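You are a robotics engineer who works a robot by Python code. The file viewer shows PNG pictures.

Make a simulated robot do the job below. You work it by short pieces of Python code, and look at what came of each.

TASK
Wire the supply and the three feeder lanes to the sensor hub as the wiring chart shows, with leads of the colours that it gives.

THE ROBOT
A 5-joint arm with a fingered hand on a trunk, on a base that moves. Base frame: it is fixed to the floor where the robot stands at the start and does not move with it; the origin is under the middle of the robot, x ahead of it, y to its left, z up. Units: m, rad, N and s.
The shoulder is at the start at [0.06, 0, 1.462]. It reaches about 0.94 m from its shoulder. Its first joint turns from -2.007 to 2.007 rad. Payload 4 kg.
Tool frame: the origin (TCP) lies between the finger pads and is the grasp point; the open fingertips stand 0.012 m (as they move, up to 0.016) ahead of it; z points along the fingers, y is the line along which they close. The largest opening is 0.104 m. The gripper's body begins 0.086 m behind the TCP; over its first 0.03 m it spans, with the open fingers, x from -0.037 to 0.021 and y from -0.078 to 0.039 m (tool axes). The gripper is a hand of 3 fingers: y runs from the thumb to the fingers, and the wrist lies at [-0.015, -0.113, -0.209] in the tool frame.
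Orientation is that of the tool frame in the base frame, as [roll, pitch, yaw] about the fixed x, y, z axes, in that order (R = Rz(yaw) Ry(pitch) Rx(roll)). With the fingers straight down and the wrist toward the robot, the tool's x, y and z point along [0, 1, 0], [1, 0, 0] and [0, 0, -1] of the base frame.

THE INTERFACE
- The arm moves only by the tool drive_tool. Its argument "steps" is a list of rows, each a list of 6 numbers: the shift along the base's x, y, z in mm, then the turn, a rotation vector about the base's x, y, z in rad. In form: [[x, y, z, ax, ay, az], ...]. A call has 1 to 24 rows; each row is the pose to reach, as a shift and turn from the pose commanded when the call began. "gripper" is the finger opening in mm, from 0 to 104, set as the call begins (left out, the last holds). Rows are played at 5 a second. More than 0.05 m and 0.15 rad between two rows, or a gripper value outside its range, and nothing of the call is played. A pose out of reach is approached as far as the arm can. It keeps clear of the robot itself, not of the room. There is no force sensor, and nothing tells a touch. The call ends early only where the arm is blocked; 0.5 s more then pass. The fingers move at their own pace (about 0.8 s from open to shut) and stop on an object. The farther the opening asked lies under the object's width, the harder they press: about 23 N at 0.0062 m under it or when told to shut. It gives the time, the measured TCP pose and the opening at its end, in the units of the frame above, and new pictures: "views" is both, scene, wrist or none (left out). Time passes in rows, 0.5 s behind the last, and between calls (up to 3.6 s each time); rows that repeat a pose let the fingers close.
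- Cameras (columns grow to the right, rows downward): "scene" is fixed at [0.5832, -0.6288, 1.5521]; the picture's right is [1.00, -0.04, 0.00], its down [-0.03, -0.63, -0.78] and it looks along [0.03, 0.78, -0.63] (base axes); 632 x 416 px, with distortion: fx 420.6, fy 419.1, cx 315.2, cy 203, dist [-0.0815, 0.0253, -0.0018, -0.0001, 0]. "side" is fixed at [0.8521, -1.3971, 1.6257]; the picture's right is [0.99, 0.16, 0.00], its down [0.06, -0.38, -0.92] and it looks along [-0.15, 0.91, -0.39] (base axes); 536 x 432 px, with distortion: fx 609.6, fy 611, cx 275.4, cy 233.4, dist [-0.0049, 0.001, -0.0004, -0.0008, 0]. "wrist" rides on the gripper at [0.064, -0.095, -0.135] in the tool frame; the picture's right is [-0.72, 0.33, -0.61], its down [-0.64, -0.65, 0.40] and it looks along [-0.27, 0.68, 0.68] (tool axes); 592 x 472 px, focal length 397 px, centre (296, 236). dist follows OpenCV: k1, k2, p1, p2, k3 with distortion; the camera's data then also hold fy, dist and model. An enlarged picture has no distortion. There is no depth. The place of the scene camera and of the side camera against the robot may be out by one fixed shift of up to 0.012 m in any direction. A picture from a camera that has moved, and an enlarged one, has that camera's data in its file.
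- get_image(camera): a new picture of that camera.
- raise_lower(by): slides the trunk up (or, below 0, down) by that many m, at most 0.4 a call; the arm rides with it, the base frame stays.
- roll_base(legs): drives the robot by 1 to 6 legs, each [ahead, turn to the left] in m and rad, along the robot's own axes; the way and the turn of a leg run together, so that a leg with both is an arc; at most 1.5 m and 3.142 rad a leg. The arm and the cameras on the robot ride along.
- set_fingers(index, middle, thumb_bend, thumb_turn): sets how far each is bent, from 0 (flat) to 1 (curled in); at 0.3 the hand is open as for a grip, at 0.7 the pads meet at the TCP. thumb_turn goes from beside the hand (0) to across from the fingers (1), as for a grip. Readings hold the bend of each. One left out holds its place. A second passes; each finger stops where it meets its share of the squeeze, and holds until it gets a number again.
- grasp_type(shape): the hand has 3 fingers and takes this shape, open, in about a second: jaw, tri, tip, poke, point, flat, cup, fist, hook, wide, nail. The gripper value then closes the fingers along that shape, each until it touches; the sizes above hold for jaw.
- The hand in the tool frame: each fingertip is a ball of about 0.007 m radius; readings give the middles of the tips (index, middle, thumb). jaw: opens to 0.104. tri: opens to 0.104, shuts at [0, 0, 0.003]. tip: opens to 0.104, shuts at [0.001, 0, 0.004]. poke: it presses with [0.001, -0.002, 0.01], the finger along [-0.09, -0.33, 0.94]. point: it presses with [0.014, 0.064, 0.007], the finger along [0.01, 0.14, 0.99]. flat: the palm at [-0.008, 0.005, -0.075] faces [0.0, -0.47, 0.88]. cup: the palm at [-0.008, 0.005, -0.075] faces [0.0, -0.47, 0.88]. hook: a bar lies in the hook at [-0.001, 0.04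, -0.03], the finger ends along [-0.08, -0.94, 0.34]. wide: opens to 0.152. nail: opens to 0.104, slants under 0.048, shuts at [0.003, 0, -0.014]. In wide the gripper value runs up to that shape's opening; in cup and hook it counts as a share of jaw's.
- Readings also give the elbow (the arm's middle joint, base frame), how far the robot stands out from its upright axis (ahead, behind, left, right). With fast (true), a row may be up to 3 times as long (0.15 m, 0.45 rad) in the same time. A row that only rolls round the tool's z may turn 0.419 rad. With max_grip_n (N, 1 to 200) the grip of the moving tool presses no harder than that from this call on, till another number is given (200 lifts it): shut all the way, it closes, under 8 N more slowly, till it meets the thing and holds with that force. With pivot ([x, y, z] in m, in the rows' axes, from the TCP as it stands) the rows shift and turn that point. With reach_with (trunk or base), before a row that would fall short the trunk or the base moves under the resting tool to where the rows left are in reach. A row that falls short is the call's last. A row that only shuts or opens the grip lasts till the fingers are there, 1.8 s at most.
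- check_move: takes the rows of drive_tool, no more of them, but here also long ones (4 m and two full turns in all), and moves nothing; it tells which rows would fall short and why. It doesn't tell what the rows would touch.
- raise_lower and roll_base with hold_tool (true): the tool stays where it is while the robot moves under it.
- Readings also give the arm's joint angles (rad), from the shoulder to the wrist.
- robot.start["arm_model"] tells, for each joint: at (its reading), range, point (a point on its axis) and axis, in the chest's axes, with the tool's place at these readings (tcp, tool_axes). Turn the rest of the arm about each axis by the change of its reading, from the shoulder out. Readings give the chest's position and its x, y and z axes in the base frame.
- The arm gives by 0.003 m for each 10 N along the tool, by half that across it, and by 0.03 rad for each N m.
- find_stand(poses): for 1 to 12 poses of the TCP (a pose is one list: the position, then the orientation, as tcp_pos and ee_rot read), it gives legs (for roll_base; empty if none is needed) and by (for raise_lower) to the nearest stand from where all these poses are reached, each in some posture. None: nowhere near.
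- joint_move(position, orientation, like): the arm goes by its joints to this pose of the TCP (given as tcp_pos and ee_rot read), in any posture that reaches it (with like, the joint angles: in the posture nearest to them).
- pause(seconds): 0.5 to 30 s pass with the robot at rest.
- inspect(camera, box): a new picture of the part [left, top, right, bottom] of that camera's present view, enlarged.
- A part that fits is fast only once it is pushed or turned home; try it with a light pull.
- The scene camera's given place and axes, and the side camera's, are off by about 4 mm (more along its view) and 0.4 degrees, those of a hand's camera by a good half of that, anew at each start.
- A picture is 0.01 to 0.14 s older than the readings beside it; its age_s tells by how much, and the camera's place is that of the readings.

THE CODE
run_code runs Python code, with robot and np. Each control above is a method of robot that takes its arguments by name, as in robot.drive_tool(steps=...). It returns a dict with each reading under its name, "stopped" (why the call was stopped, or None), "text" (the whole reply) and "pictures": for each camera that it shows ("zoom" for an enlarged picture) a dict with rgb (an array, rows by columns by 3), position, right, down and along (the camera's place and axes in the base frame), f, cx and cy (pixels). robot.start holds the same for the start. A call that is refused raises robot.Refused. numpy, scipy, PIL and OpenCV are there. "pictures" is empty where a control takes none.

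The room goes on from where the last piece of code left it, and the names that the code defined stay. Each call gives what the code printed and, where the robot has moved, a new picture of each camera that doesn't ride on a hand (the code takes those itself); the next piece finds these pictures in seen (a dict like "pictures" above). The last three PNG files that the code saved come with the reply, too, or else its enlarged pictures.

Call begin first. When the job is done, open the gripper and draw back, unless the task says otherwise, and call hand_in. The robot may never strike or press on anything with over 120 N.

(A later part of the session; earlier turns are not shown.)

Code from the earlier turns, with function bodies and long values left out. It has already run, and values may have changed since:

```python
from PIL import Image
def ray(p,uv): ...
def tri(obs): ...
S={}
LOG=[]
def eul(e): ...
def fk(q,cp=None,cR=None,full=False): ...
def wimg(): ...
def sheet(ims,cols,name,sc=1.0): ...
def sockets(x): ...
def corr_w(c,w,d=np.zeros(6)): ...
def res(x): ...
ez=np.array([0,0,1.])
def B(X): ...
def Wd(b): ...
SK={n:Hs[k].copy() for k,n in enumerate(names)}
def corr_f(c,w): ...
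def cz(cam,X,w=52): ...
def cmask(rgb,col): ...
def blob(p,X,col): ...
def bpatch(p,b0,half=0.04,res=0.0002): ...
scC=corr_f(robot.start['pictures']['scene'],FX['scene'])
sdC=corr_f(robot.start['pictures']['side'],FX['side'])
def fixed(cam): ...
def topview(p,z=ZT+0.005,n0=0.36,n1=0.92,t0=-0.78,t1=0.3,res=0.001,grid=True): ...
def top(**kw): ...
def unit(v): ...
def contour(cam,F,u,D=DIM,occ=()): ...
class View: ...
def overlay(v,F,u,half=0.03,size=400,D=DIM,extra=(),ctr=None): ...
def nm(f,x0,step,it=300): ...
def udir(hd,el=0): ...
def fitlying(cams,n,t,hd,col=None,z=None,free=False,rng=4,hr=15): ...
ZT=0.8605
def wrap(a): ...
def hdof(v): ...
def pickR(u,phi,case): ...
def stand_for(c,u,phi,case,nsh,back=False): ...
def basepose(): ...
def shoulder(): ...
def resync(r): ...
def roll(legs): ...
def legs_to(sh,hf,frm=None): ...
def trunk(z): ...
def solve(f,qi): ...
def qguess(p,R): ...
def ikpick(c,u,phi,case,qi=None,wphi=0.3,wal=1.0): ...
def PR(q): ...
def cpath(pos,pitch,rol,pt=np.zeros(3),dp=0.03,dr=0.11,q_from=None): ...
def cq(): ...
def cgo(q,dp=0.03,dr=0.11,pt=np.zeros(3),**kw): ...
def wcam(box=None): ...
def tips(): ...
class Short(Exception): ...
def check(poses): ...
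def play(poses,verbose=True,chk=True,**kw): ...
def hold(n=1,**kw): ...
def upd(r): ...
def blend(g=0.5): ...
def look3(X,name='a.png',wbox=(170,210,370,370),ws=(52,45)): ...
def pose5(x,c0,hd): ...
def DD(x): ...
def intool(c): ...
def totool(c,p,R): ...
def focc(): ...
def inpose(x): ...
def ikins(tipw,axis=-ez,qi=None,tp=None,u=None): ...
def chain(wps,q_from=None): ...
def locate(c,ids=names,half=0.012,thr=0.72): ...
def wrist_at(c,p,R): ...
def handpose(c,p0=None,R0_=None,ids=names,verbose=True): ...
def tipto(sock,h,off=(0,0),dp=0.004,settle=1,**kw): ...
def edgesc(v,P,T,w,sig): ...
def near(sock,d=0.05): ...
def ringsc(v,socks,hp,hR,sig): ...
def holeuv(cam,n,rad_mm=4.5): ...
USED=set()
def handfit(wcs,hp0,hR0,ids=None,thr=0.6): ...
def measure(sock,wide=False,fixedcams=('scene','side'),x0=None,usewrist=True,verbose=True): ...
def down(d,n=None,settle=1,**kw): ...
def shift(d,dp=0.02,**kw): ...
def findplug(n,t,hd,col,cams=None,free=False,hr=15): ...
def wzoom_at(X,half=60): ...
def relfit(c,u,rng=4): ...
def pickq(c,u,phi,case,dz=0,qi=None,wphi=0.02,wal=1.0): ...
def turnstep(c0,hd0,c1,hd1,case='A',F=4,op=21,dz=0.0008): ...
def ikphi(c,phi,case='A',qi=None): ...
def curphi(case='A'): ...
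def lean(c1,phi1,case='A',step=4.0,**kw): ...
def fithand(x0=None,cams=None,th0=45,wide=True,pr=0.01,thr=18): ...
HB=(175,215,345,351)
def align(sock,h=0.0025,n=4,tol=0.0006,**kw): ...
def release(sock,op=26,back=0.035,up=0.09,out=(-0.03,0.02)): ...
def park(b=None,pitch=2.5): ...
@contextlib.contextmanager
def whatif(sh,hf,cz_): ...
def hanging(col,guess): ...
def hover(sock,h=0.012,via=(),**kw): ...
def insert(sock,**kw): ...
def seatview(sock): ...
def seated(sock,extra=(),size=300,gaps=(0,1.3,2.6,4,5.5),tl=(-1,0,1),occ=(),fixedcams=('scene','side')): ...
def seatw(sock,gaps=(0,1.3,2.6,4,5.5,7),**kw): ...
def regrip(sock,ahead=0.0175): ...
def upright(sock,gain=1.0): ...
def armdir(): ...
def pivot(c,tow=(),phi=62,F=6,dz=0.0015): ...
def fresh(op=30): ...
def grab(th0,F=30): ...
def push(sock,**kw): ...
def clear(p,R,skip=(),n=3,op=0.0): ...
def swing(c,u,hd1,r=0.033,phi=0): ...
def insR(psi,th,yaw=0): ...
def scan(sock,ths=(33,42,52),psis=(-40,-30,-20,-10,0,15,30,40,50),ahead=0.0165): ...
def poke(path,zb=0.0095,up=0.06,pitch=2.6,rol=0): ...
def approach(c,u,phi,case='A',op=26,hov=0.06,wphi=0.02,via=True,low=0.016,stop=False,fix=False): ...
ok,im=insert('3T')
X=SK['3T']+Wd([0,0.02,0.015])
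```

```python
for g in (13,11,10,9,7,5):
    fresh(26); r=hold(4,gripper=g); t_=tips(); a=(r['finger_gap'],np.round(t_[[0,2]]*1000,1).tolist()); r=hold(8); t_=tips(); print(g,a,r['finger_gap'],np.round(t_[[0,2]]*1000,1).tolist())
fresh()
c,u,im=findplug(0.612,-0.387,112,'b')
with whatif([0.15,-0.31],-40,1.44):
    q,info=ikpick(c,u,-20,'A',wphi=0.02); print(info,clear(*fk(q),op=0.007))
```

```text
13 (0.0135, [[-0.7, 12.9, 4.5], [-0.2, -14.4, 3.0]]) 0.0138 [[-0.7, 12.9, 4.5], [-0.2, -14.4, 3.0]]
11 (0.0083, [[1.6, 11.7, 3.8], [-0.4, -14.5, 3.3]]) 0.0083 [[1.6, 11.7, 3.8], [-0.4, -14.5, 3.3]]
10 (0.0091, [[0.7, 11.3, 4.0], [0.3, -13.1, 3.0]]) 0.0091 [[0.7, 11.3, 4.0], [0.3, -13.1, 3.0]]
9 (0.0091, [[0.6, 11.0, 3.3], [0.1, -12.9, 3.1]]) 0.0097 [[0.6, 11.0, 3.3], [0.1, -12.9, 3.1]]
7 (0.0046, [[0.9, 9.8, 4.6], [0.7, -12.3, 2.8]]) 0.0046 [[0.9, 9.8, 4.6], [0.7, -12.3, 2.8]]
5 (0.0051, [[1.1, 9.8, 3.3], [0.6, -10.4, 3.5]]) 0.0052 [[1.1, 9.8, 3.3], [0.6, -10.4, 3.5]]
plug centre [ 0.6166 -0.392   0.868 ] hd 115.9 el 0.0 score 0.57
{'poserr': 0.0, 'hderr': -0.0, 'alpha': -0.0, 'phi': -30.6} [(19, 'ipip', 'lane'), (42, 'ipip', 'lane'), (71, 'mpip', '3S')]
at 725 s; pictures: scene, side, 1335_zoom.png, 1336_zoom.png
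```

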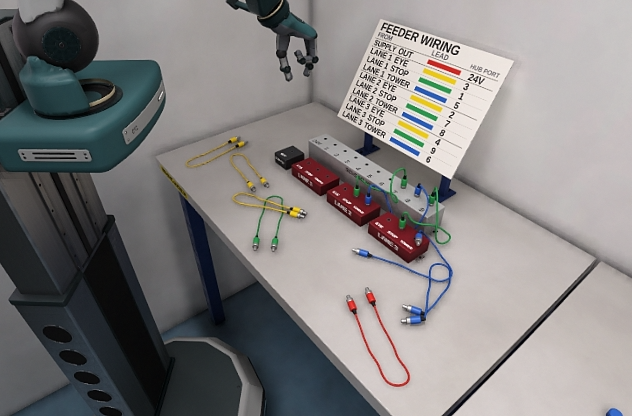

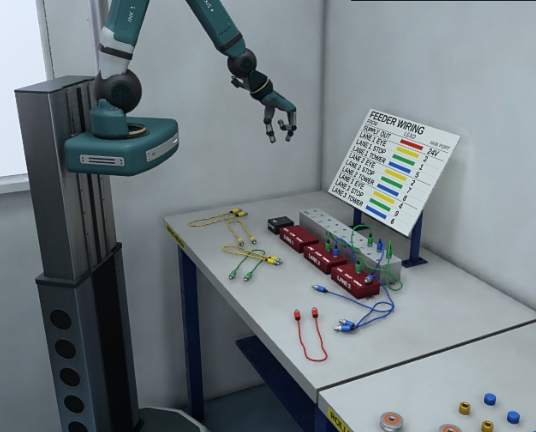

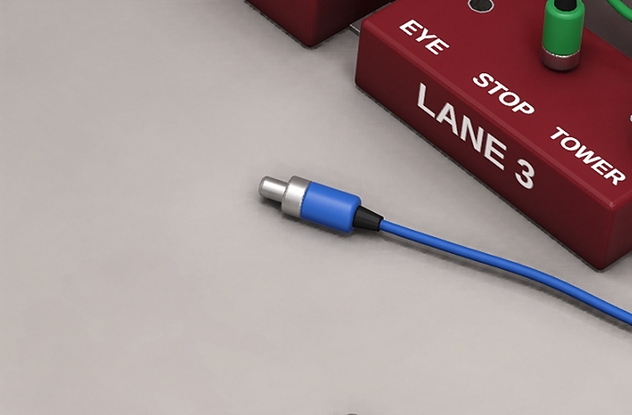

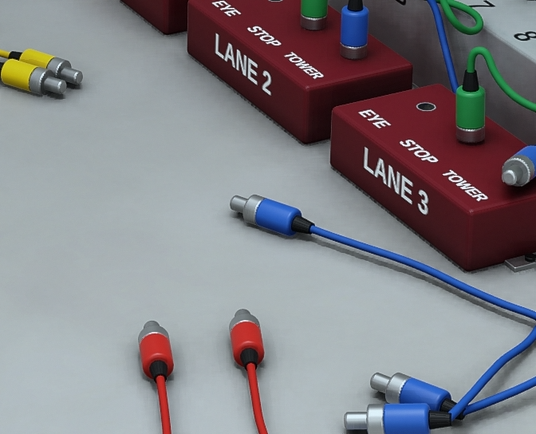

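```python
def held():
    t_=tips(); return 0.0025<S['gap']<0.0145 and t_[0,1]-t_[2,1]>0.0155
def align(sock,h=0.0018,n=5,tol=0.0006,**kw):
    for i in range(n):
        S['bias']=S['nb'] if i==0 else S['bias']+0.75*(S['nb']-S['bias'])
        tipto(sock,h+0.003,verbose=False,settle=0); tipto(sock,h,verbose=False,dp=0.0016); im=measure(sock,**kw); e=B(S['tw']-SK[sock]); assert held(),'lost'
        if np.hypot(*e[:2])<tol+0.0001*i and np.hypot(*B(S['uw'])[:2])<0.045 and e[2]>0.0003: return True,im
    return False,im
_seated=seated
def push(sock,**kw):
    h=S['tw'][2]-SK[sock][2]; l0=S['p'][2]-S['pc'][2]; S['bias']=S['hp']-S['p']; b0=S['nb'].copy()
    down(h+0.0035,n=4,verbose=False); im=seatw(sock,gaps=(6.6,8,9.2,10.4,11.4),**kw); assert held(),'lost'
    if S['sgap']>10.1:
        print('NOT ENTERED'); down(-0.006); S['bias']=b0; return False,im
    tot=0.0035
    for d in (0.005,0.006):
        upright(sock,0.6); shift(-d*ez-0.17*d*armdir(),dp=0.002,verbose=False); hold(1); tot+=d; im=seatw(sock,gaps=(0,1.3,2.6,4,5.5,7,8.5),**kw); assert held(),'lost'
    while tot<0.0235:
        upright(sock,0.8); d=min(0.004,max(S['sgap']*1e-3+0.001,0.0018)); last=S['sgap']<0.6
        shift(-d*ez-0.15*d*armdir(),dp=0.002,verbose=False); hold(1); tot+=d; im=seatw(sock,**kw); assert held(),'lost'
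        if last or (S['sgap']<0.25 and tot>0.0195): break
    lag=S['p'][2]-S['pc'][2]-l0; print('lag %.1f total %.1f'%(lag*1000,tot*1000))
    d=max(lag-0.001,0.001); shift(d*ez+0.25*d*armdir(),dp=0.003,verbose=False); S['bias']=b0
    return S['sgap']<0.6,im
def grab(th0,g=4):
    hold(4,gripper=g,max_grip_n=30); t_=tips(); print('grip gap',S['gap'],np.round(t_[[0,2]]*1000,1).tolist())
    im=fithand(th0=th0,thr=6); assert held(),'odd grip'; return im
def pivot(c,tow=(),phi=62,F=6,dz=0.0015):
    hold(4,gripper=0,max_grip_n=F); ims=fithand(th0=90-curphi(),thr=6); th=S['hx'][3]*3; assert held(),'odd grip'
    cc=c+[0,0,dz-S['bias'][2]]
    for d,ph in tow: cc=cc+Wd([d[0],d[1],0]); lean(cc,ph,verbose=False)
    if not tow or tow[-1][1]!=phi: lean(cc,phi,verbose=False)
    hold(3,gripper=4,max_grip_n=30); ims+=fithand(th0=min(th,90-phi+16),thr=12); assert held(),'odd grip'; return ims
trunk(1.45); roll(legs_to([0.14,-0.32],-45)); S['bias']=np.array([0,0,0.0015]); fresh()
c,u,im2=approach(c,u,-28,op=26)
ims=pivot(c,tow=[((-0.025,0.03),5),((0.0,0.03),60)],phi=60); shift([0,0,0.04],dp=0.015,verbose=False)
sheet([im2]+ims,3,'a.png',0.7)
```

```text
base [ 0.0941 -0.2753] hd -45.1 shoulder [ 0.138  -0.3201  1.4498]
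{'poserr': 0.0, 'hderr': -0.0, 'alpha': -0.0, 'phi': -29.1}
 wrist sees offset [-1.3 -0.8  0.7] score 0.59
{'poserr': 0.0, 'hderr': -0.0, 'alpha': -0.0, 'phi': -30.0} gap 0.0255 z err 1.7
in hand: ahead 19.6 side -1.4 y -0.5 theta 122.7 yaw -0.4 score 0.50 gap 0.0079
in hand: ahead 17.2 side 2.4 y -1.2 theta 40.0 yaw -6.8 score 0.42 gap 0.005
at 754 s; pictures: scene, side, a.png
```

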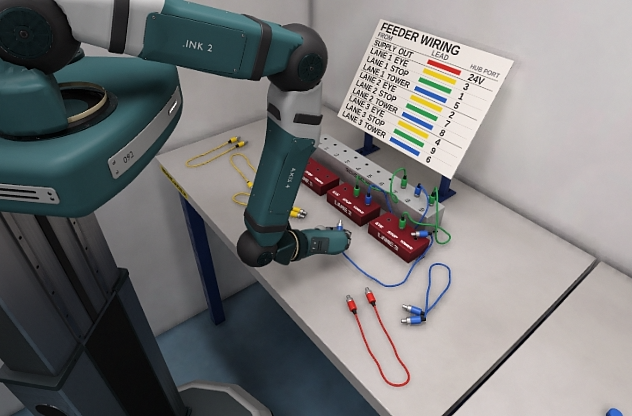

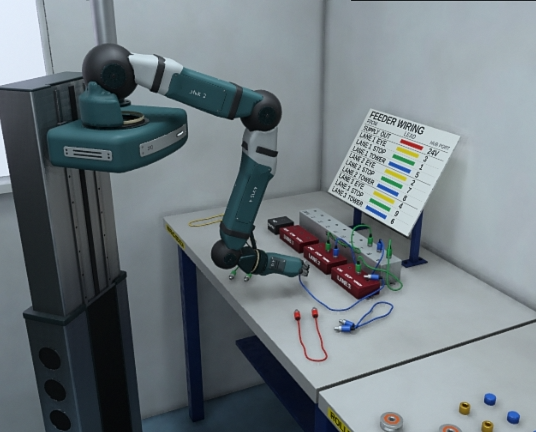

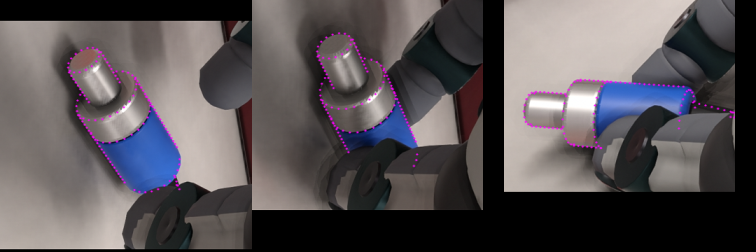

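```python
play(chain([([0.59,-0.37,1.02],2.15,0.3),([0.63,-0.43,1.12],2.2,-0.7),([0.67,-0.45,1.27],2.3,-0.85,0.015)]),verbose=False); a=cz('scene',Wd([0.69,-0.46,0.93]),60)
play(chain([([0.59,-0.42,1.27],2.5,-0.85,0.015),([0.555,-0.30,1.26],2.65,-0.85,0.012)]),verbose=False); hold(6); b_=cz('scene',Wd([0.57,-0.33,0.93]),60)
z0=1.203
play(chain([([0.555,-0.30,z0],2.65,-0.85,0.008),([0.55,-0.34,z0-0.035],2.7,-0.85,0.01),([0.575,-0.46,1.08],2.5,-0.85,0.02)]),verbose=False)
im=hover('3T',via=[([0.67,-0.49,1.03],2.15,-0.85)]); sheet(im,3,'a.png',0.8); sheet([a['rgb'],b_['rgb'],cz('scene',Wd([0.66,-0.42,0.9]),80)['rgb']],3,'b.png',0.7)
```

```text
in hand: ahead 15.6 side 3.6 y -1.0 theta 19.1 yaw 1.0 score 0.22 gap 0.0041
 holes 3 [('3T', 0.73, 0.13), ('3T', 0.84, 0.08)] sd [0.28 0.13 0.32]
ahead 15.3 side 3.8 y -0.5 th 11.7 yaw -1.6 scores [0.25 0.16 0.17] hand-cmd [2.6 1.6 0.7] | TIP [ 3.37 -1.52 11.64] tilt [-1.  -7.6] gap 0.0053
at 777 s; pictures: scene, side, a.png, b.png
```

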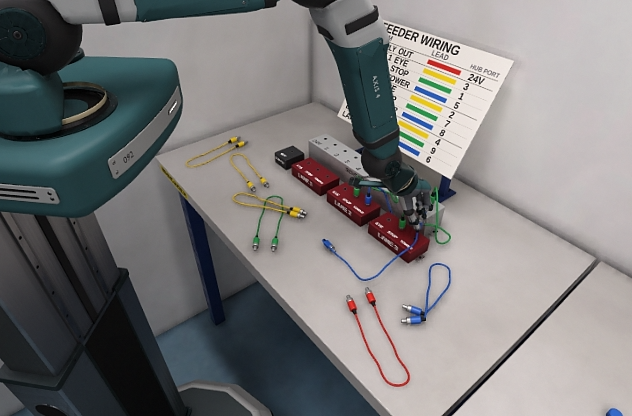

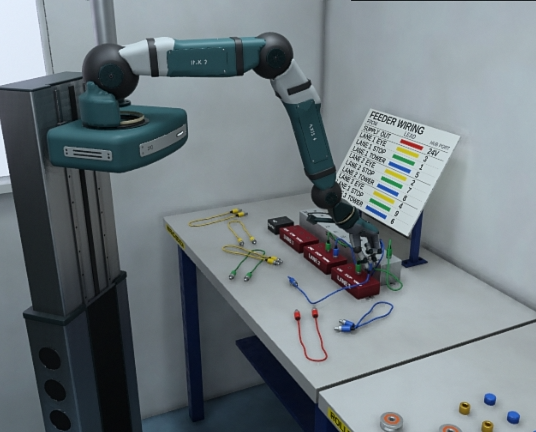

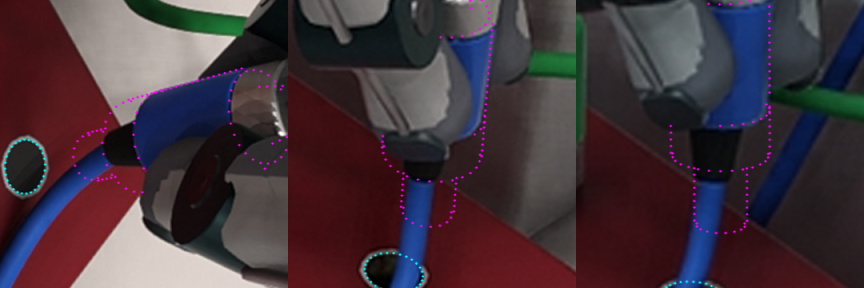

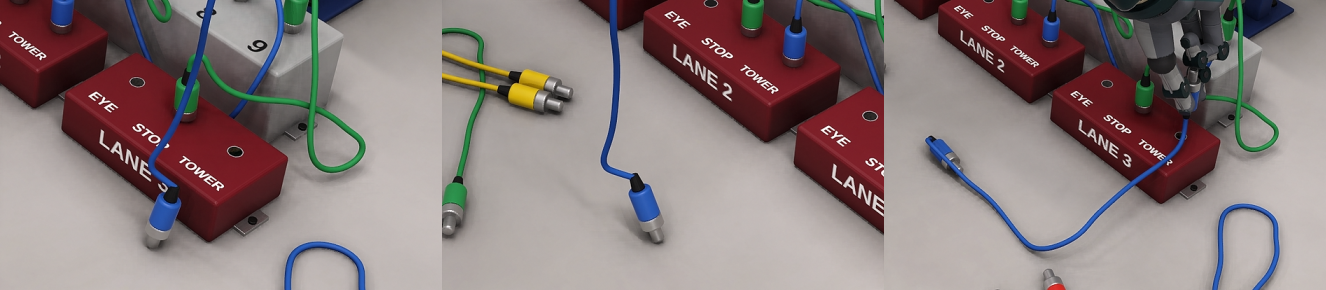

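```python
play(chain([([0.66,-0.43,1.05],2.4,-0.3),([0.58,-0.34,1.15],2.55,0.0),([0.56,-0.30,1.285],2.65,0.0,0.02),([0.55,-0.235,1.285],2.65,0.0,0.012)]),verbose=False); hold(6)
X,cs=hanging('b',S['pc']+Wd([0,0,-0.37])); sheet([cs[0]['rgb'],cs[1]['rgb'],wcam(HB)['rgb']],3,'a.png',0.7); print(S['gap'])
```

```text
hanging plug [ 0.5248 -0.1869  0.9003] [0.81, 0.81] tcp [ 0.55  -0.235  1.285]
0.0047
at 785 s; pictures: scene, side, a.png
```

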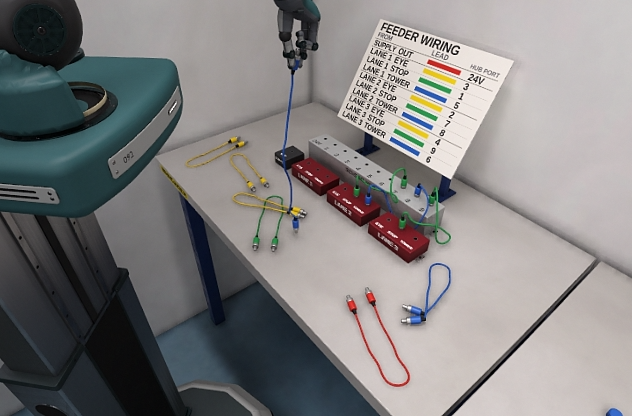

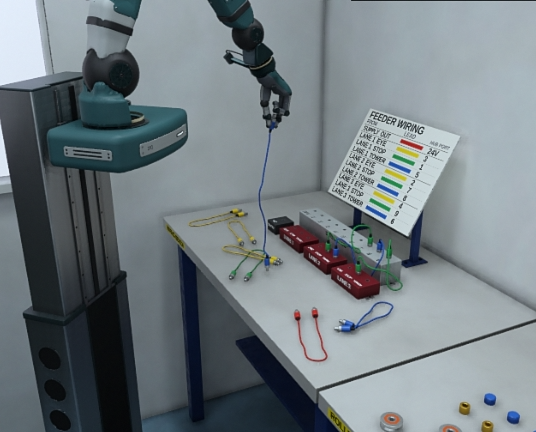

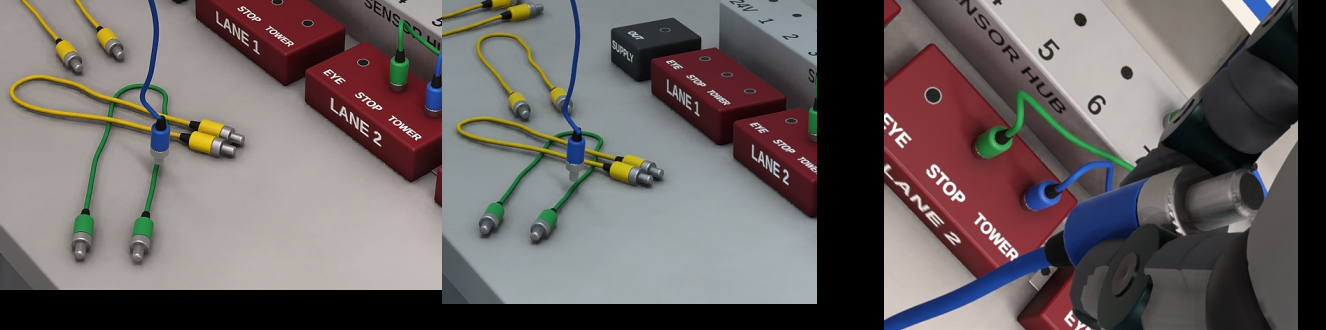

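```python
play(chain([([0.56,-0.275,1.277],2.65,0.0,0.01),([0.555,-0.35,1.255],2.65,0.0,0.012),([0.53,-0.45,1.19],2.65,0.0,0.02),([0.50,-0.51,1.08],2.55,0.3,0.02)]),verbose=False)
q=ikphi(Wd([0.51,-0.51,0.96]),45,qi=ikpick(Wd([0.51,-0.51,0.96]),udir(20),45,'A')[0]); cgo(q,verbose=False); blend()
lean(Wd([0.545,-0.475,0.905]),45,verbose=False); lean(Wd([0.585,-0.445,0.878]),45,verbose=False); lean(Wd([0.62,-0.42,0.8685]),45,verbose=False)
w=wcam(HB); hold(2,gripper=30); shift([0,0,0.016],dp=0.008,verbose=False); w2=wcam(HB); print(hdof(S['Rc'][:,2]))
shift(Wd([-0.03,0,0.08]),verbose=False); park([0.55,0.0,1.2]); fresh()
sheet([w['rgb'],w2['rgb']],2,'b.png',0.6); Image.fromarray(top(n0=0.4,t0=-0.75,t1=-0.05)).save('a.png')
```

```text
30.43129520340405
at 815 s; pictures: scene, side, b.png, a.png
```

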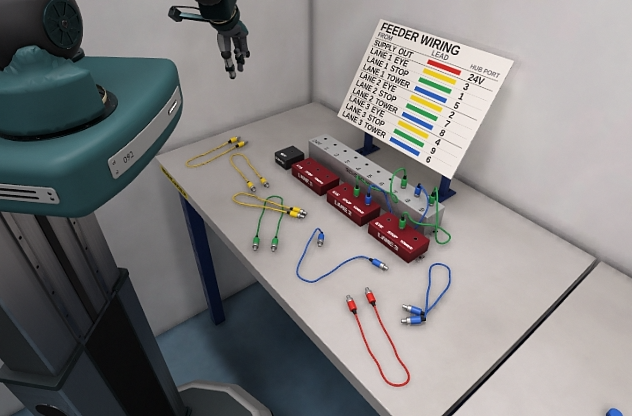

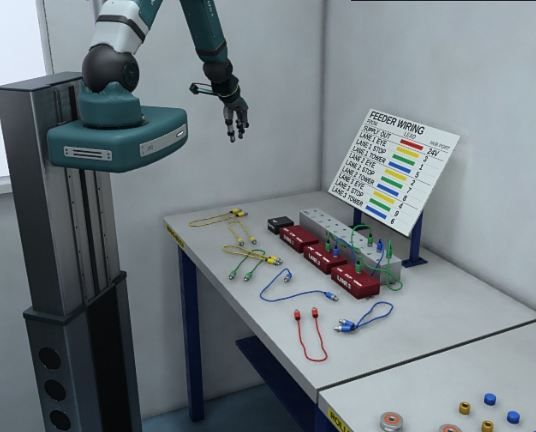

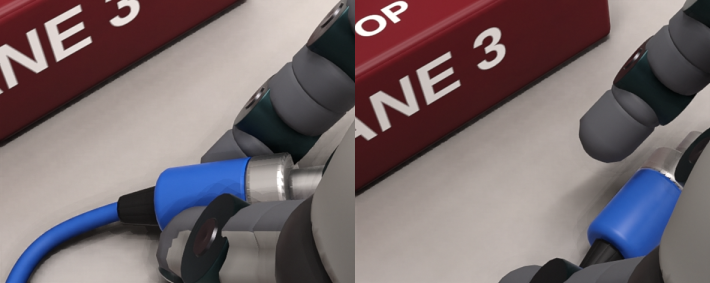

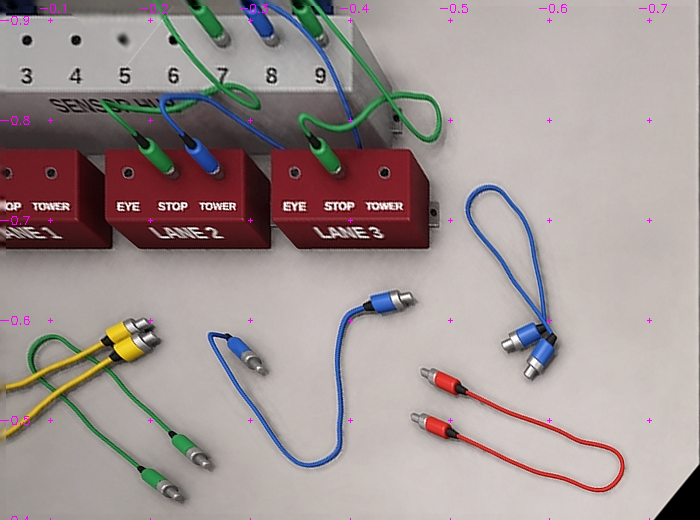

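```python
o,d=ray(sdC,(237,342)); print('shelf corner',B(o+d*((0.25-B(o)[1])/B(d)[1])))
c,u,im=findplug(0.573,-0.29,-140,'b'); sheet(im,2,'a.png',0.6)
sh=stand_for(c,u,18,'A',0.22,back=True)
for z in (1.34,1.28):
  with whatif(sh,-30,z):
    q,info=ikpick(c,u,18,'A',wphi=0.02); print(z,q,info,clear(*fk(q),op=0.007))
    try:
        q=ikphi(Wd([0.52,-0.315,0.869]),30,qi=q); print(q,clear(*fk(q))); q=ikphi(Wd([0.47,-0.32,0.869]),57,qi=q); print(q,clear(*fk(q)))
    except AssertionError as e: print(e)
```

```text
shelf corner [0.6302 0.25   0.3292]
plug centre [ 0.5717 -0.2892  0.868 ] hd -134.9 el 0.0 score 0.44
armdir -22.6 wrist [ 0.709  -0.3122  1.0657] L 0.530 shoulder [ 0.22   -0.1087]
1.34 [-0.1298  1.3796  1.307   1.1632 -2.6458] {'poserr': 0.0, 'hderr': 0.0, 'alpha': -0.0, 'phi': 18.0} [(51, 'fl1', '2T'), (59, 'tmcp', 'lane'), (61, 'fl1', '2S')]
[-0.0242  1.4248  1.2866  1.2371 -2.3768] [(66, 'fl1', 'lane'), (67, 'fl1', 'lane'), (71, 'fl1', '2T')]
[ 0.0531  1.6915  0.9345  1.6364 -1.9433] [(17, 'wrist', '3S'), (24, 'fl2', 'lane'), (46, 'fl1', 'lane')]
1.28 [-0.1298  1.2184  1.4386  1.1929 -2.6458] {'poserr': 0.0, 'hderr': 0.0, 'alpha': -0.0, 'phi': 18.0} [(51, 'fl1', '2T'), (59, 'tmcp', 'lane'), (61, 'fl1', '2S')]
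[-0.0242  1.2596  1.43    1.259  -2.3768] [(66, 'fl1', 'lane'), (67, 'fl1', 'lane'), (71, 'fl1', '2T')]
[ 0.0531  1.4958  1.1603  1.6062 -1.9433] [(17, 'wrist', '3S'), (24, 'fl2', 'lane'), (46, 'fl1', 'lane')]
at 815 s; pictures: a.png
```

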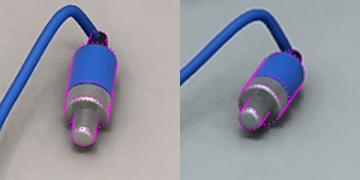

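```python
play(chain([([0.58,-0.35,1.28],2.5,0)]),verbose=False); trunk(1.34)
roll(legs_to([0.15,-0.09],-25)); roll(legs_to(sh,-25)); S['bias']=np.array([0,0,0.0015]); fresh()
play(chain([([0.58,-0.33,1.12],3.0,-1.3),([0.57,-0.30,1.05],3.6,-2.5)]),verbose=False); blend()
c,u,im2=approach(c,u,18,op=22,via=False); c2,u2,sc_,im3=relfit(c,u); sheet([im2,im3,cz('side',c,45)['rgb'][36:396]],3,'a.png',0.8)
```

```text
base [ 0.0968 -0.0666] hd -25.0 shoulder [ 0.152  -0.092   1.3402]
base [ 0.1681 -0.0783] hd -25.0 shoulder [ 0.2216 -0.109   1.3403]
{'poserr': 0.0, 'hderr': -0.0, 'alpha': 0.0, 'phi': 18.0}
 wrist sees offset [ 3.4 -4.  -6.4] score 0.30
{'poserr': 0.0, 'hderr': 0.0, 'alpha': -0.0, 'phi': 24.5} gap 0.0198 z err 2.5
 wrist sees offset [-0.6 -0.2 -5. ] score 0.21
at 841 s; pictures: scene, side, a.png
```

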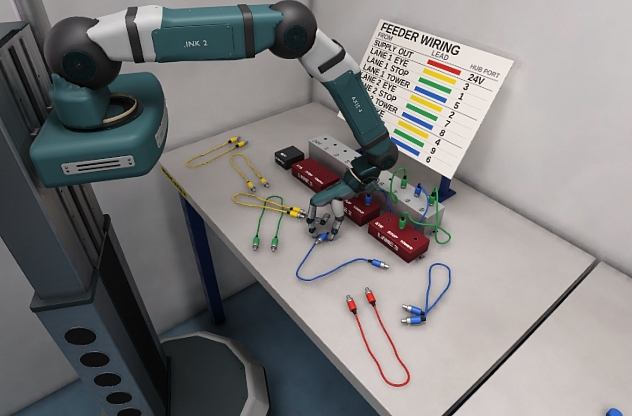

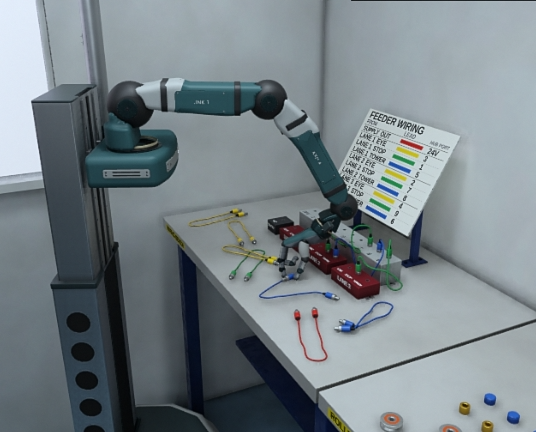

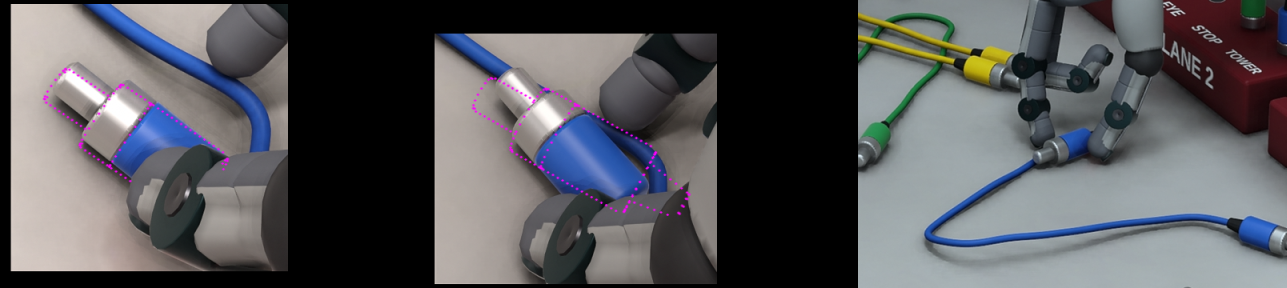

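```python
hold(2,gripper=30); shift([0,0,0.03],dp=0.008,verbose=False); shift(Wd([0,0.03,0.05]),verbose=False); blend()
X=Wd([0.57,-0.29,0.868]); z=cz('scene',Wd([0.56,-0.35,0.868]),60); sheet([wzoom_at(X,90)['rgb'],topview(z,z=ZT+0.005,n0=0.42,n1=0.68,t0=-0.5,t1=-0.2,res=0.00055)],2,'a.png')
```

```text
at 844 s; pictures: scene, side, a.png
```

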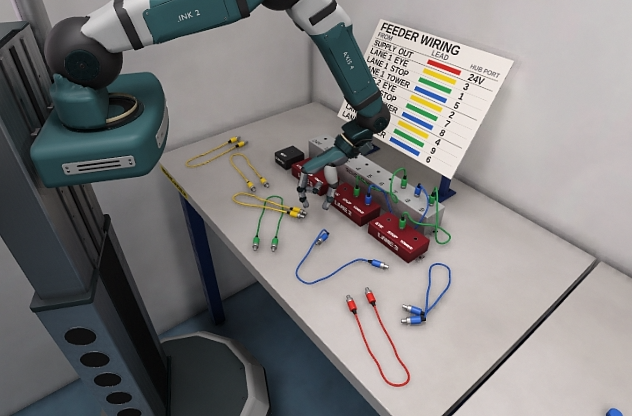

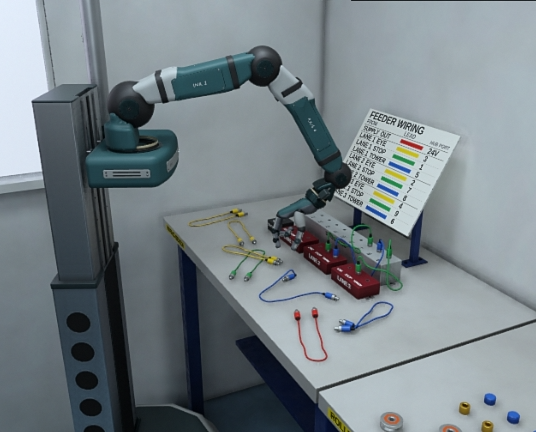

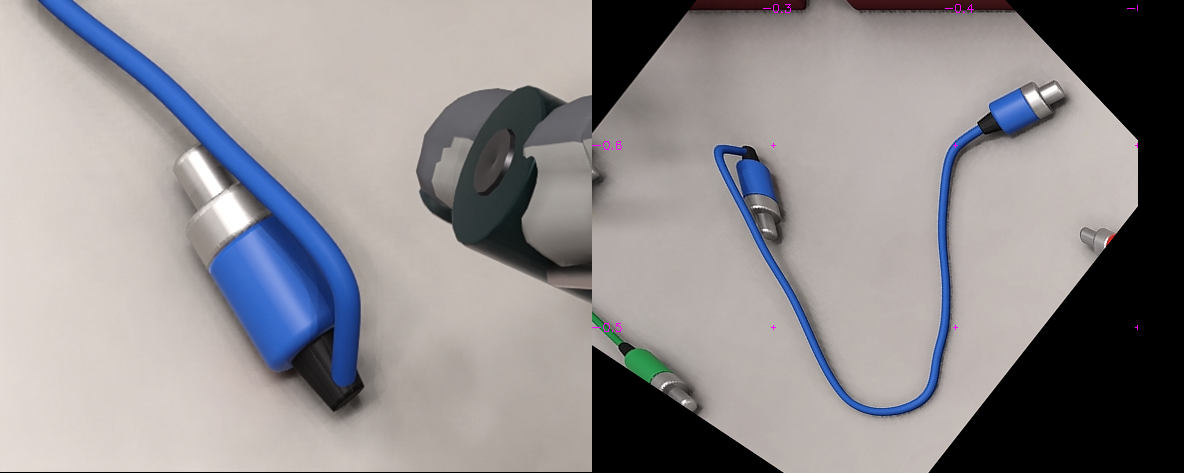

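```python
play(chain([([0.58,-0.30,1.08],3.2,-1.4),([0.60,-0.38,1.10],2.6,0)]),verbose=False); blend()
poke([(0.654,-0.440),(0.63,-0.445),(0.605,-0.45)])
park([0.6,-0.3,1.2]); fresh(); z=cz('scene',Wd([0.56,-0.37,0.868]),60); Image.fromarray(topview(z,z=ZT+0.005,n0=0.42,n1=0.68,t0=-0.52,t1=-0.22,res=0.0007)).save('a.png')
```

```text
at 866 s; pictures: scene, side, a.png
```

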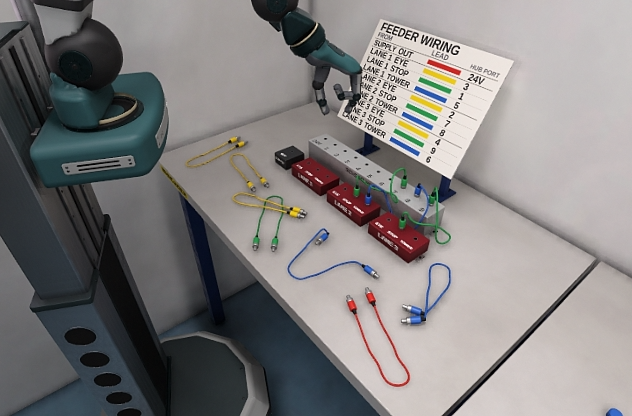

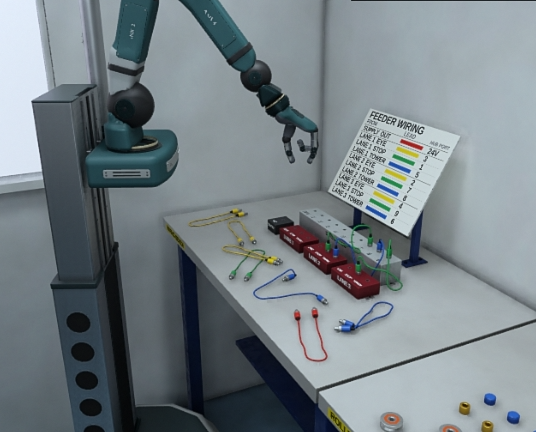

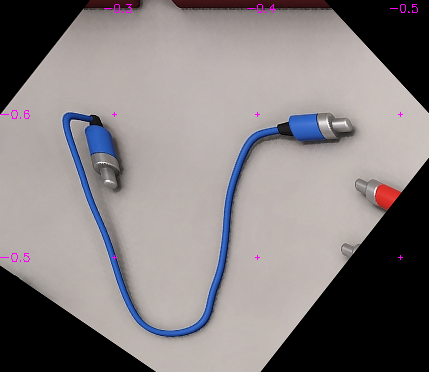

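```python
poke([(0.621,-0.449),(0.60,-0.451),(0.572,-0.452)])
park([0.6,-0.3,1.2]); fresh()
roll([[-0.07,0]]); roll(legs_to([0.13,-0.32],-30)); roll(legs_to([0.19,-0.355],-30)); S['bias']=np.array([0,0,0.0015])
z=cz('scene',Wd([0.56,-0.37,0.868]),60); Image.fromarray(topview(z,z=ZT+0.005,n0=0.42,n1=0.68,t0=-0.52,t1=-0.22,res=0.0007)).save('a.png')
c,u,im=findplug(0.565,-0.432,-105,'b',hr=22)
```

```text
base [ 0.1017 -0.0551] hd -25.1 shoulder [ 0.1581 -0.0794  1.3395]
base [ 0.0787 -0.2878] hd -28.9 shoulder [ 0.1312 -0.3212  1.34  ]
base [ 0.1358 -0.3255] hd -30.1 shoulder [ 0.1888 -0.3576  1.3404]
plug centre [ 0.5595 -0.4368  0.868 ] hd -97.9 el 0.0 score 0.51
at 893 s; pictures: scene, side, a.png
```

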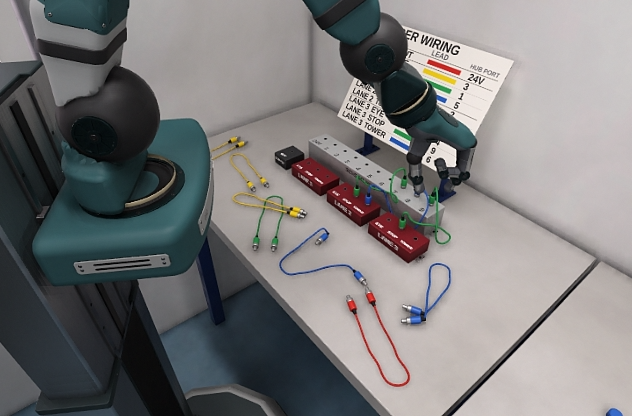

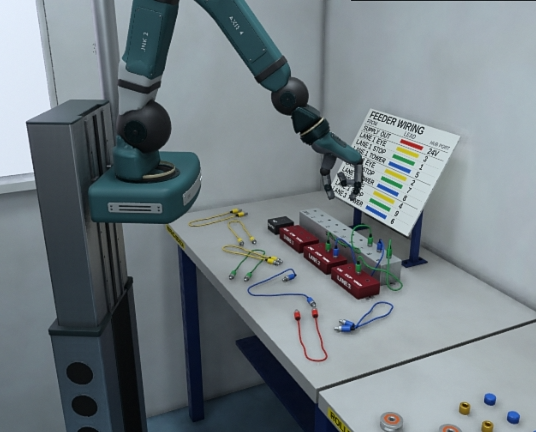

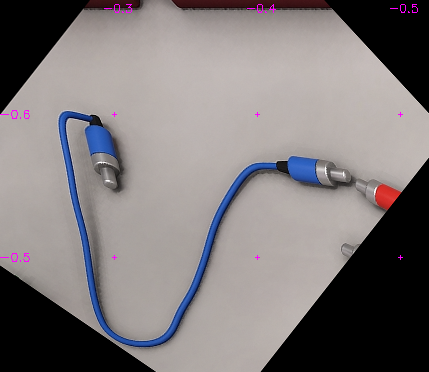

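```python
def grab(th0):
    hold(4,gripper=0,max_grip_n=30); t_=tips(); print('grip gap',S['gap'],np.round(t_[[0,2]]*1000,1).tolist())
    im=fithand(th0=th0,thr=6); assert held(),'odd grip'; return im
def pivot(c,tow=(),phi=62,F=6,dz=0.0015):
    hold(4,gripper=0,max_grip_n=F); ims=fithand(th0=90-curphi(),thr=6); th=S['hx'][3]*3; assert held(),'odd grip'
    cc=c+[0,0,dz-S['bias'][2]]
    for d,ph in tow: cc=cc+Wd([d[0],d[1],0]); lean(cc,ph,verbose=False)
    if not tow or tow[-1][1]!=phi: lean(cc,phi,verbose=False)
    hold(3,gripper=0,max_grip_n=30); ims+=fithand(th0=min(th,90-phi+16),thr=12); assert held(),'odd grip'; return ims
qi=ikpick(c+[0,0,0.06],udir(-115),12,'A',wphi=0.02)[0]; q=ikphi(c+[0,0,0.06],8,qi=qi); print(q,clear(*fk(q)))
q2=ikphi(Wd([0.44,-0.40,0.869]),57,qi=q); print(q2,clear(*fk(q2)))
play(chain([([0.57,-0.42,1.10],3.1,-1.5),([0.56,-0.43,1.02],3.6,-2.7)]),verbose=False); blend()
cgo(q,gripper=26,verbose=False); blend()
q=ikphi(c+[0,0,0.0145],8,qi=q); cgo(q,dp=0.015,verbose=False); blend(0.3); c,u,sc_,im2=relfit(c,u)
q=ikphi(c+[0,0,-0.0015],8,qi=q); cgo(q,dp=0.005,verbose=False); print('mis',np.degrees(S['Rc'][:,1]@u))
ims=pivot(c,tow=[((-0.06,0.028),14),((-0.06,0.008),57)],phi=57); shift([0,0,0.04],dp=0.015,verbose=False); sheet([im2]+ims,3,'a.png',0.7)
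```

```text
[-0.3768  1.1408  1.5958  1.0636 -2.912 ] [(97, 'tip_', 'lane'), (123, 'tmcp', '3S'), (155, 'tip_', 'lane')]
[-0.5177  1.5647  1.3177  1.38   -1.9433] [(35, 'wrist', 'lane'), (44, 'wrist', '3S'), (47, 'wrist', 'lane')]
 wrist sees offset [ 0.3 -3.4  0. ] score 0.53
mis -11.440743104699663
in hand: ahead 15.0 side 0.7 y -1.1 theta 73.8 yaw -6.2 score 0.35 gap 0.0053
in hand: ahead 14.8 side 0.9 y -1.5 theta 39.3 yaw -0.8 score 0.40 gap 0.0064
at 913 s; pictures: scene, side, a.png
```

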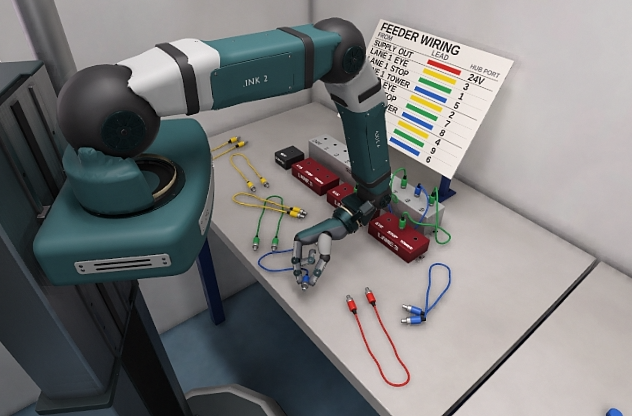

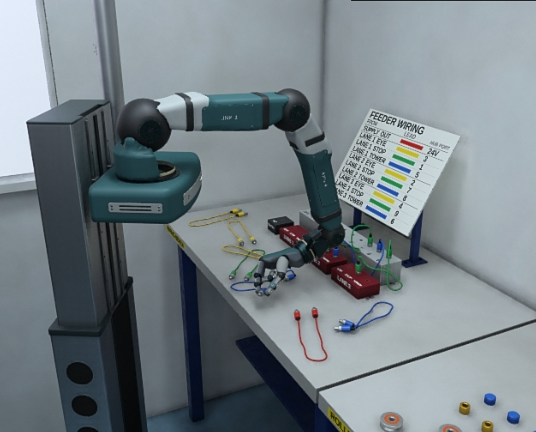

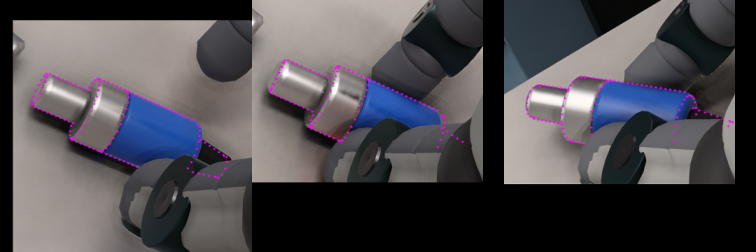

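```python
play(chain([([0.46,-0.39,0.96],4.0,-1.9),([0.52,-0.37,1.02],3.3,-1.5),([0.58,-0.33,1.11],2.7,-1.0),([0.585,-0.29,1.27],2.7,-0.85,0.015),([0.565,-0.235,1.27],2.72,-0.85,0.01)]),verbose=False); hold(6)
X,cs=hanging('b',S['pc']+Wd([0.02,-0.02,-0.33])); ims=fithand(S['hx'],thr=9); sheet([cs[0]['rgb'],cs[1]['rgb'],ims[0]],3,'a.png',0.7)
```

```text
hanging plug [ 0.7205 -0.293   0.9136] [0.48, 0.48] tcp [ 0.565 -0.235  1.27 ]
in hand: ahead 14.9 side 0.4 y -1.8 theta 43.9 yaw -2.9 score 0.42 gap 0.007
at 924 s; pictures: scene, side, a.png
```

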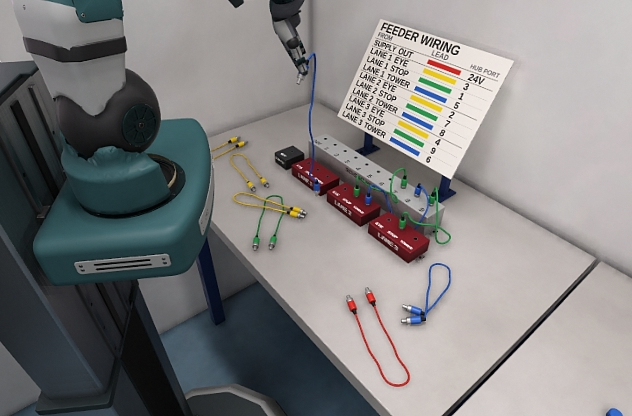

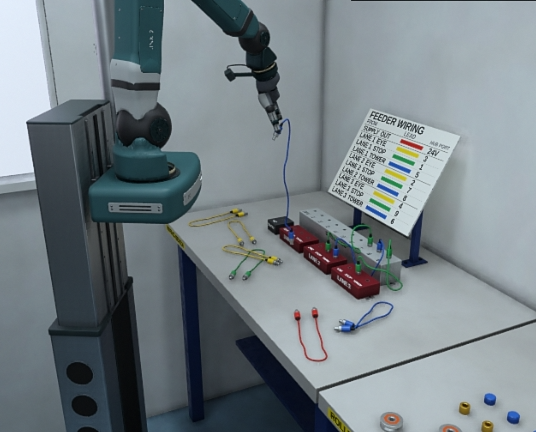

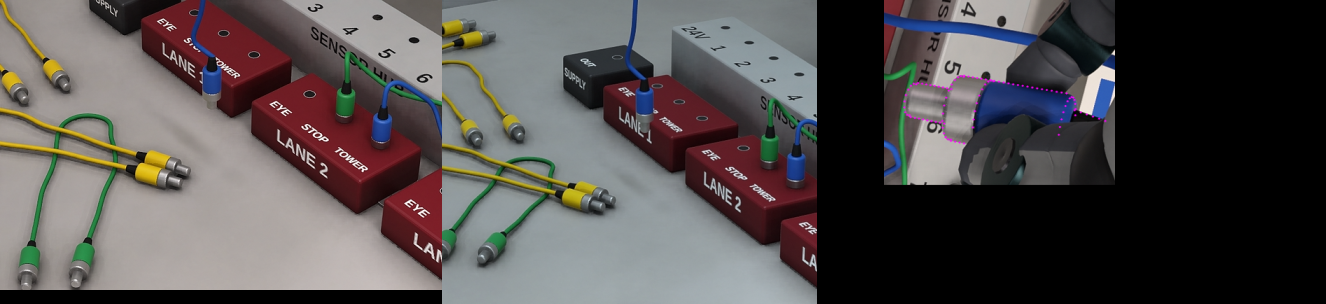

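```python
X,e=tri([(scC,(316,186)),(sdC,(291,235))]); print(B(X),e); z0=1.27-(X[2]-0.029-ZT)
play(chain([([0.525,-0.255,1.26],2.85,-0.85,0.008),([0.525,-0.26,z0],2.85,-0.85,0.008),([0.515,-0.34,z0-0.02],2.9,-0.85,0.01),([0.53,-0.44,z0-0.07],2.9,-0.85,0.015),([0.59,-0.50,1.07],2.65,-0.85,0.02)]),verbose=False)
im=hover('3T',via=[([0.68,-0.49,1.03],2.2,-0.85)]); sheet(im,3,'a.png',0.8); sheet([cz('scene',Wd([0.64,-0.41,0.9]),80)['rgb']],1,'b.png',0.8)
q=ikins(SK['3T']-[0,0,0.0114],qi=cq()); print(clear(*fk(q)))
```

```text
[ 0.6218 -0.2069  0.9529] [0.38, 0.38]
in hand: ahead 15.4 side 0.9 y -0.9 theta 44.3 yaw 2.8 score 0.43 gap 0.0075
 holes 1 [] sd [1.48 0.31 0.95]
ahead 15.5 side 0.3 y -0.7 th 45.6 yaw -1.5 scores [0.41 0.31 0.42] hand-cmd [0.8 1.1 1.1] | TIP [-0.3  -0.33 11.82] tilt [-4.2 -1.4] gap 0.0072
[(6, 'ipip', '3S'), (9, 'itip', 'lane'), (22, 'ipip', 'hub')]
at 939 s; pictures: scene, side, a.png, b.png
```

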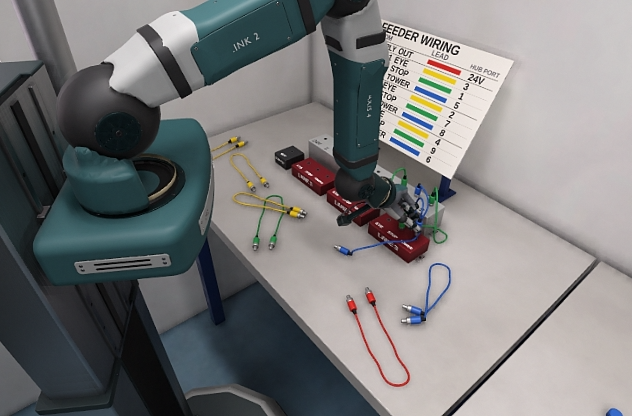

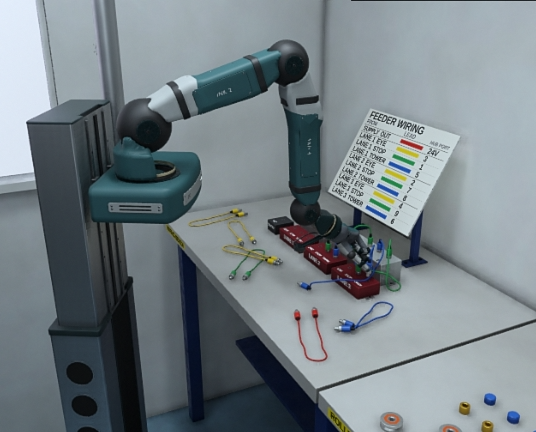

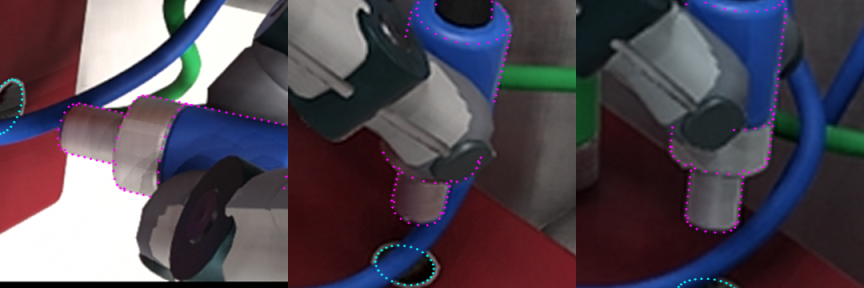

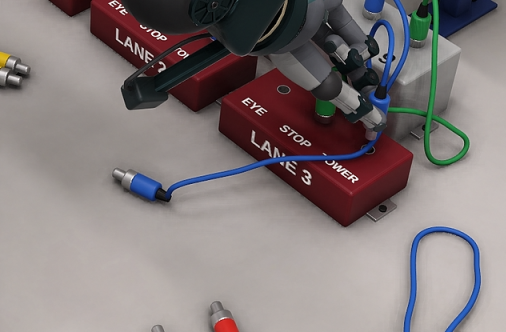

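```python
pi_,ro_=PR(cq()); b=B(S['pc'])
play(chain([(b+[0,-0.005,0.04],pi_,ro_,0.015),([0.68,-0.56,0.99],pi_,-0.6,0.02),([0.68,-0.58,0.95],pi_,-0.6,0.015),([0.71,-0.52,0.975],pi_,-0.8,0.015)]),verbose=False)
im=hover('3T'); sheet(im,3,'a.png',0.8); sheet([cz('scene',Wd([0.66,-0.45,0.9]),80)['rgb']],1,'b.png',0.8)
```

```text
in hand: ahead 15.2 side 1.0 y -1.3 theta 43.3 yaw -1.8 score 0.44 gap 0.0072
 holes 3 [('3T', 0.8, 0.08), ('3T', 0.87, 0.03)] sd [0.28 0.13 0.17]
ahead 15.1 side 0.9 y -1.3 th 45.2 yaw -2.7 scores [0.46 0.28 0.41] hand-cmd [2.5 1.2 1.4] | TIP [ 1.67  1.3  12.06] tilt [-1.9  1.2] gap 0.0072
at 945 s; pictures: scene, side, a.png, b.png
```

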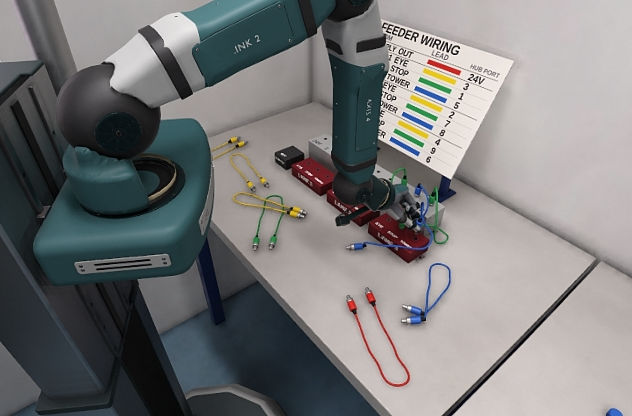

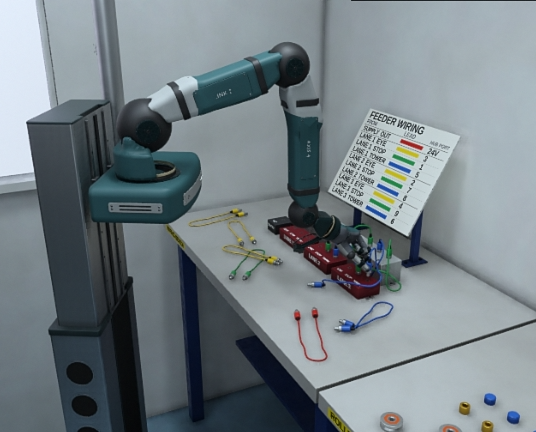

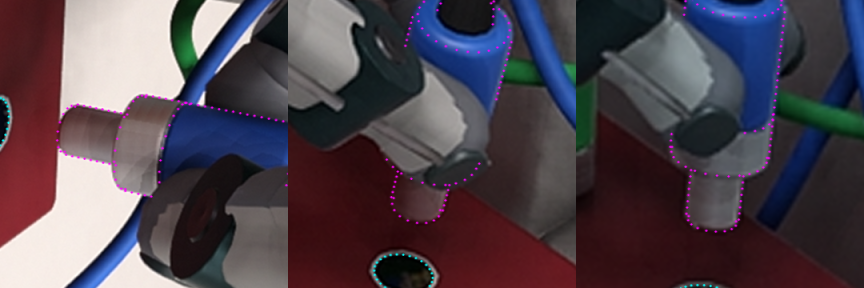

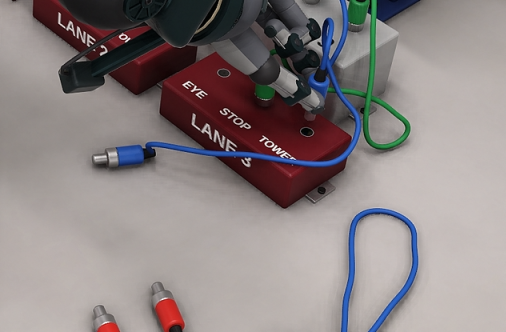

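```python
ok,im=insert('3T'); sheet(im,6 if len(im)==6 else 3,'b.png',0.7)
if ok:
    hold(2,gripper=26); USED.add('3T'); zt=S['Rc'][:,2]; shift(-0.02*zt+[0,0,0.02],dp=0.012,verbose=False); shift(Wd([-0.05,0.0,0.09]),verbose=False)
    park([0.62,-0.15,1.22]); seated('3T'); seated('3S'); Image.fromarray(top(n0=0.4,t0=-0.75,t1=-0.05)).save('a.png')
```

```text
holes 2 [('3T', 0.72, 0.04)] sd [0.33 0.13 0.19]
ahead 15.0 side 1.1 y -1.0 th 44.9 yaw -3.3 scores [0.39 0.26 0.37] hand-cmd [4.1 1.8 2.5] | TIP [1.59 0.73 3.03] tilt [-0.1 -0.2] gap 0.0055
 holes 1 [] sd [1.44 0.25 0.72]
ahead 14.9 side 1.2 y -1.1 th 44.8 yaw -3.4 scores [0.4  0.27 0.37] hand-cmd [3.4 2.1 2.1] | TIP [-0.35  0.39  1.72] tilt [-0.1 -0.5] gap 0.0055
3T collar gap mm 9.03 tilt -0.3 -1.0 off 0.2 0.1 score 0.28
 holes 1 hand-cmd [4.4 1.9 3.1] tips [[0.7, 9.9, 4.2], [0.0, -12.7, 3.3]]
3T collar gap mm 5.67 tilt 1.4 -3.4 off -0.2 -0.1 score 0.26
 holes 1 hand-cmd [3.3 3.  4.2] tips [[0.7, 9.9, 4.2], [-1.0, -12.1, 3.2]]
3T collar gap mm 4.04 tilt -0.4 -2.8 off 0.4 0.2 score 0.26
 holes 1 hand-cmd [5.2 3.7 7.8] tips [[0.7, 9.9, 4.2], [-1.0, -12.1, 3.2]]
3T collar gap mm 2.35 tilt -0.8 -4.8 off 0.4 0.5 score 0.24
 holes 1 hand-cmd [6.8 5.6 9.8] tips [[0.7, 9.9, 4.2], [-2.6, -11.8, 3.0]]
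3T collar gap mm 1.36 tilt -1.6 -4.8 off 0.3 0.2 score 0.26
 holes 1 hand-cmd [ 6.8  7.  12.1] tips [[0.7, 9.9, 4.2], [-2.6, -11.8, 3.0]]
3T collar gap mm 0.73 tilt -1.8 -3.7 off 0.2 0.3 score 0.26
 holes 1 hand-cmd [ 7.4  8.  14. ] tips [[0.7, 9.9, 4.2], [-2.6, -11.8, 3.0]]
lag 12.7 total 24.2
inserted False
at 959 s; pictures: scene, side, b.png
```

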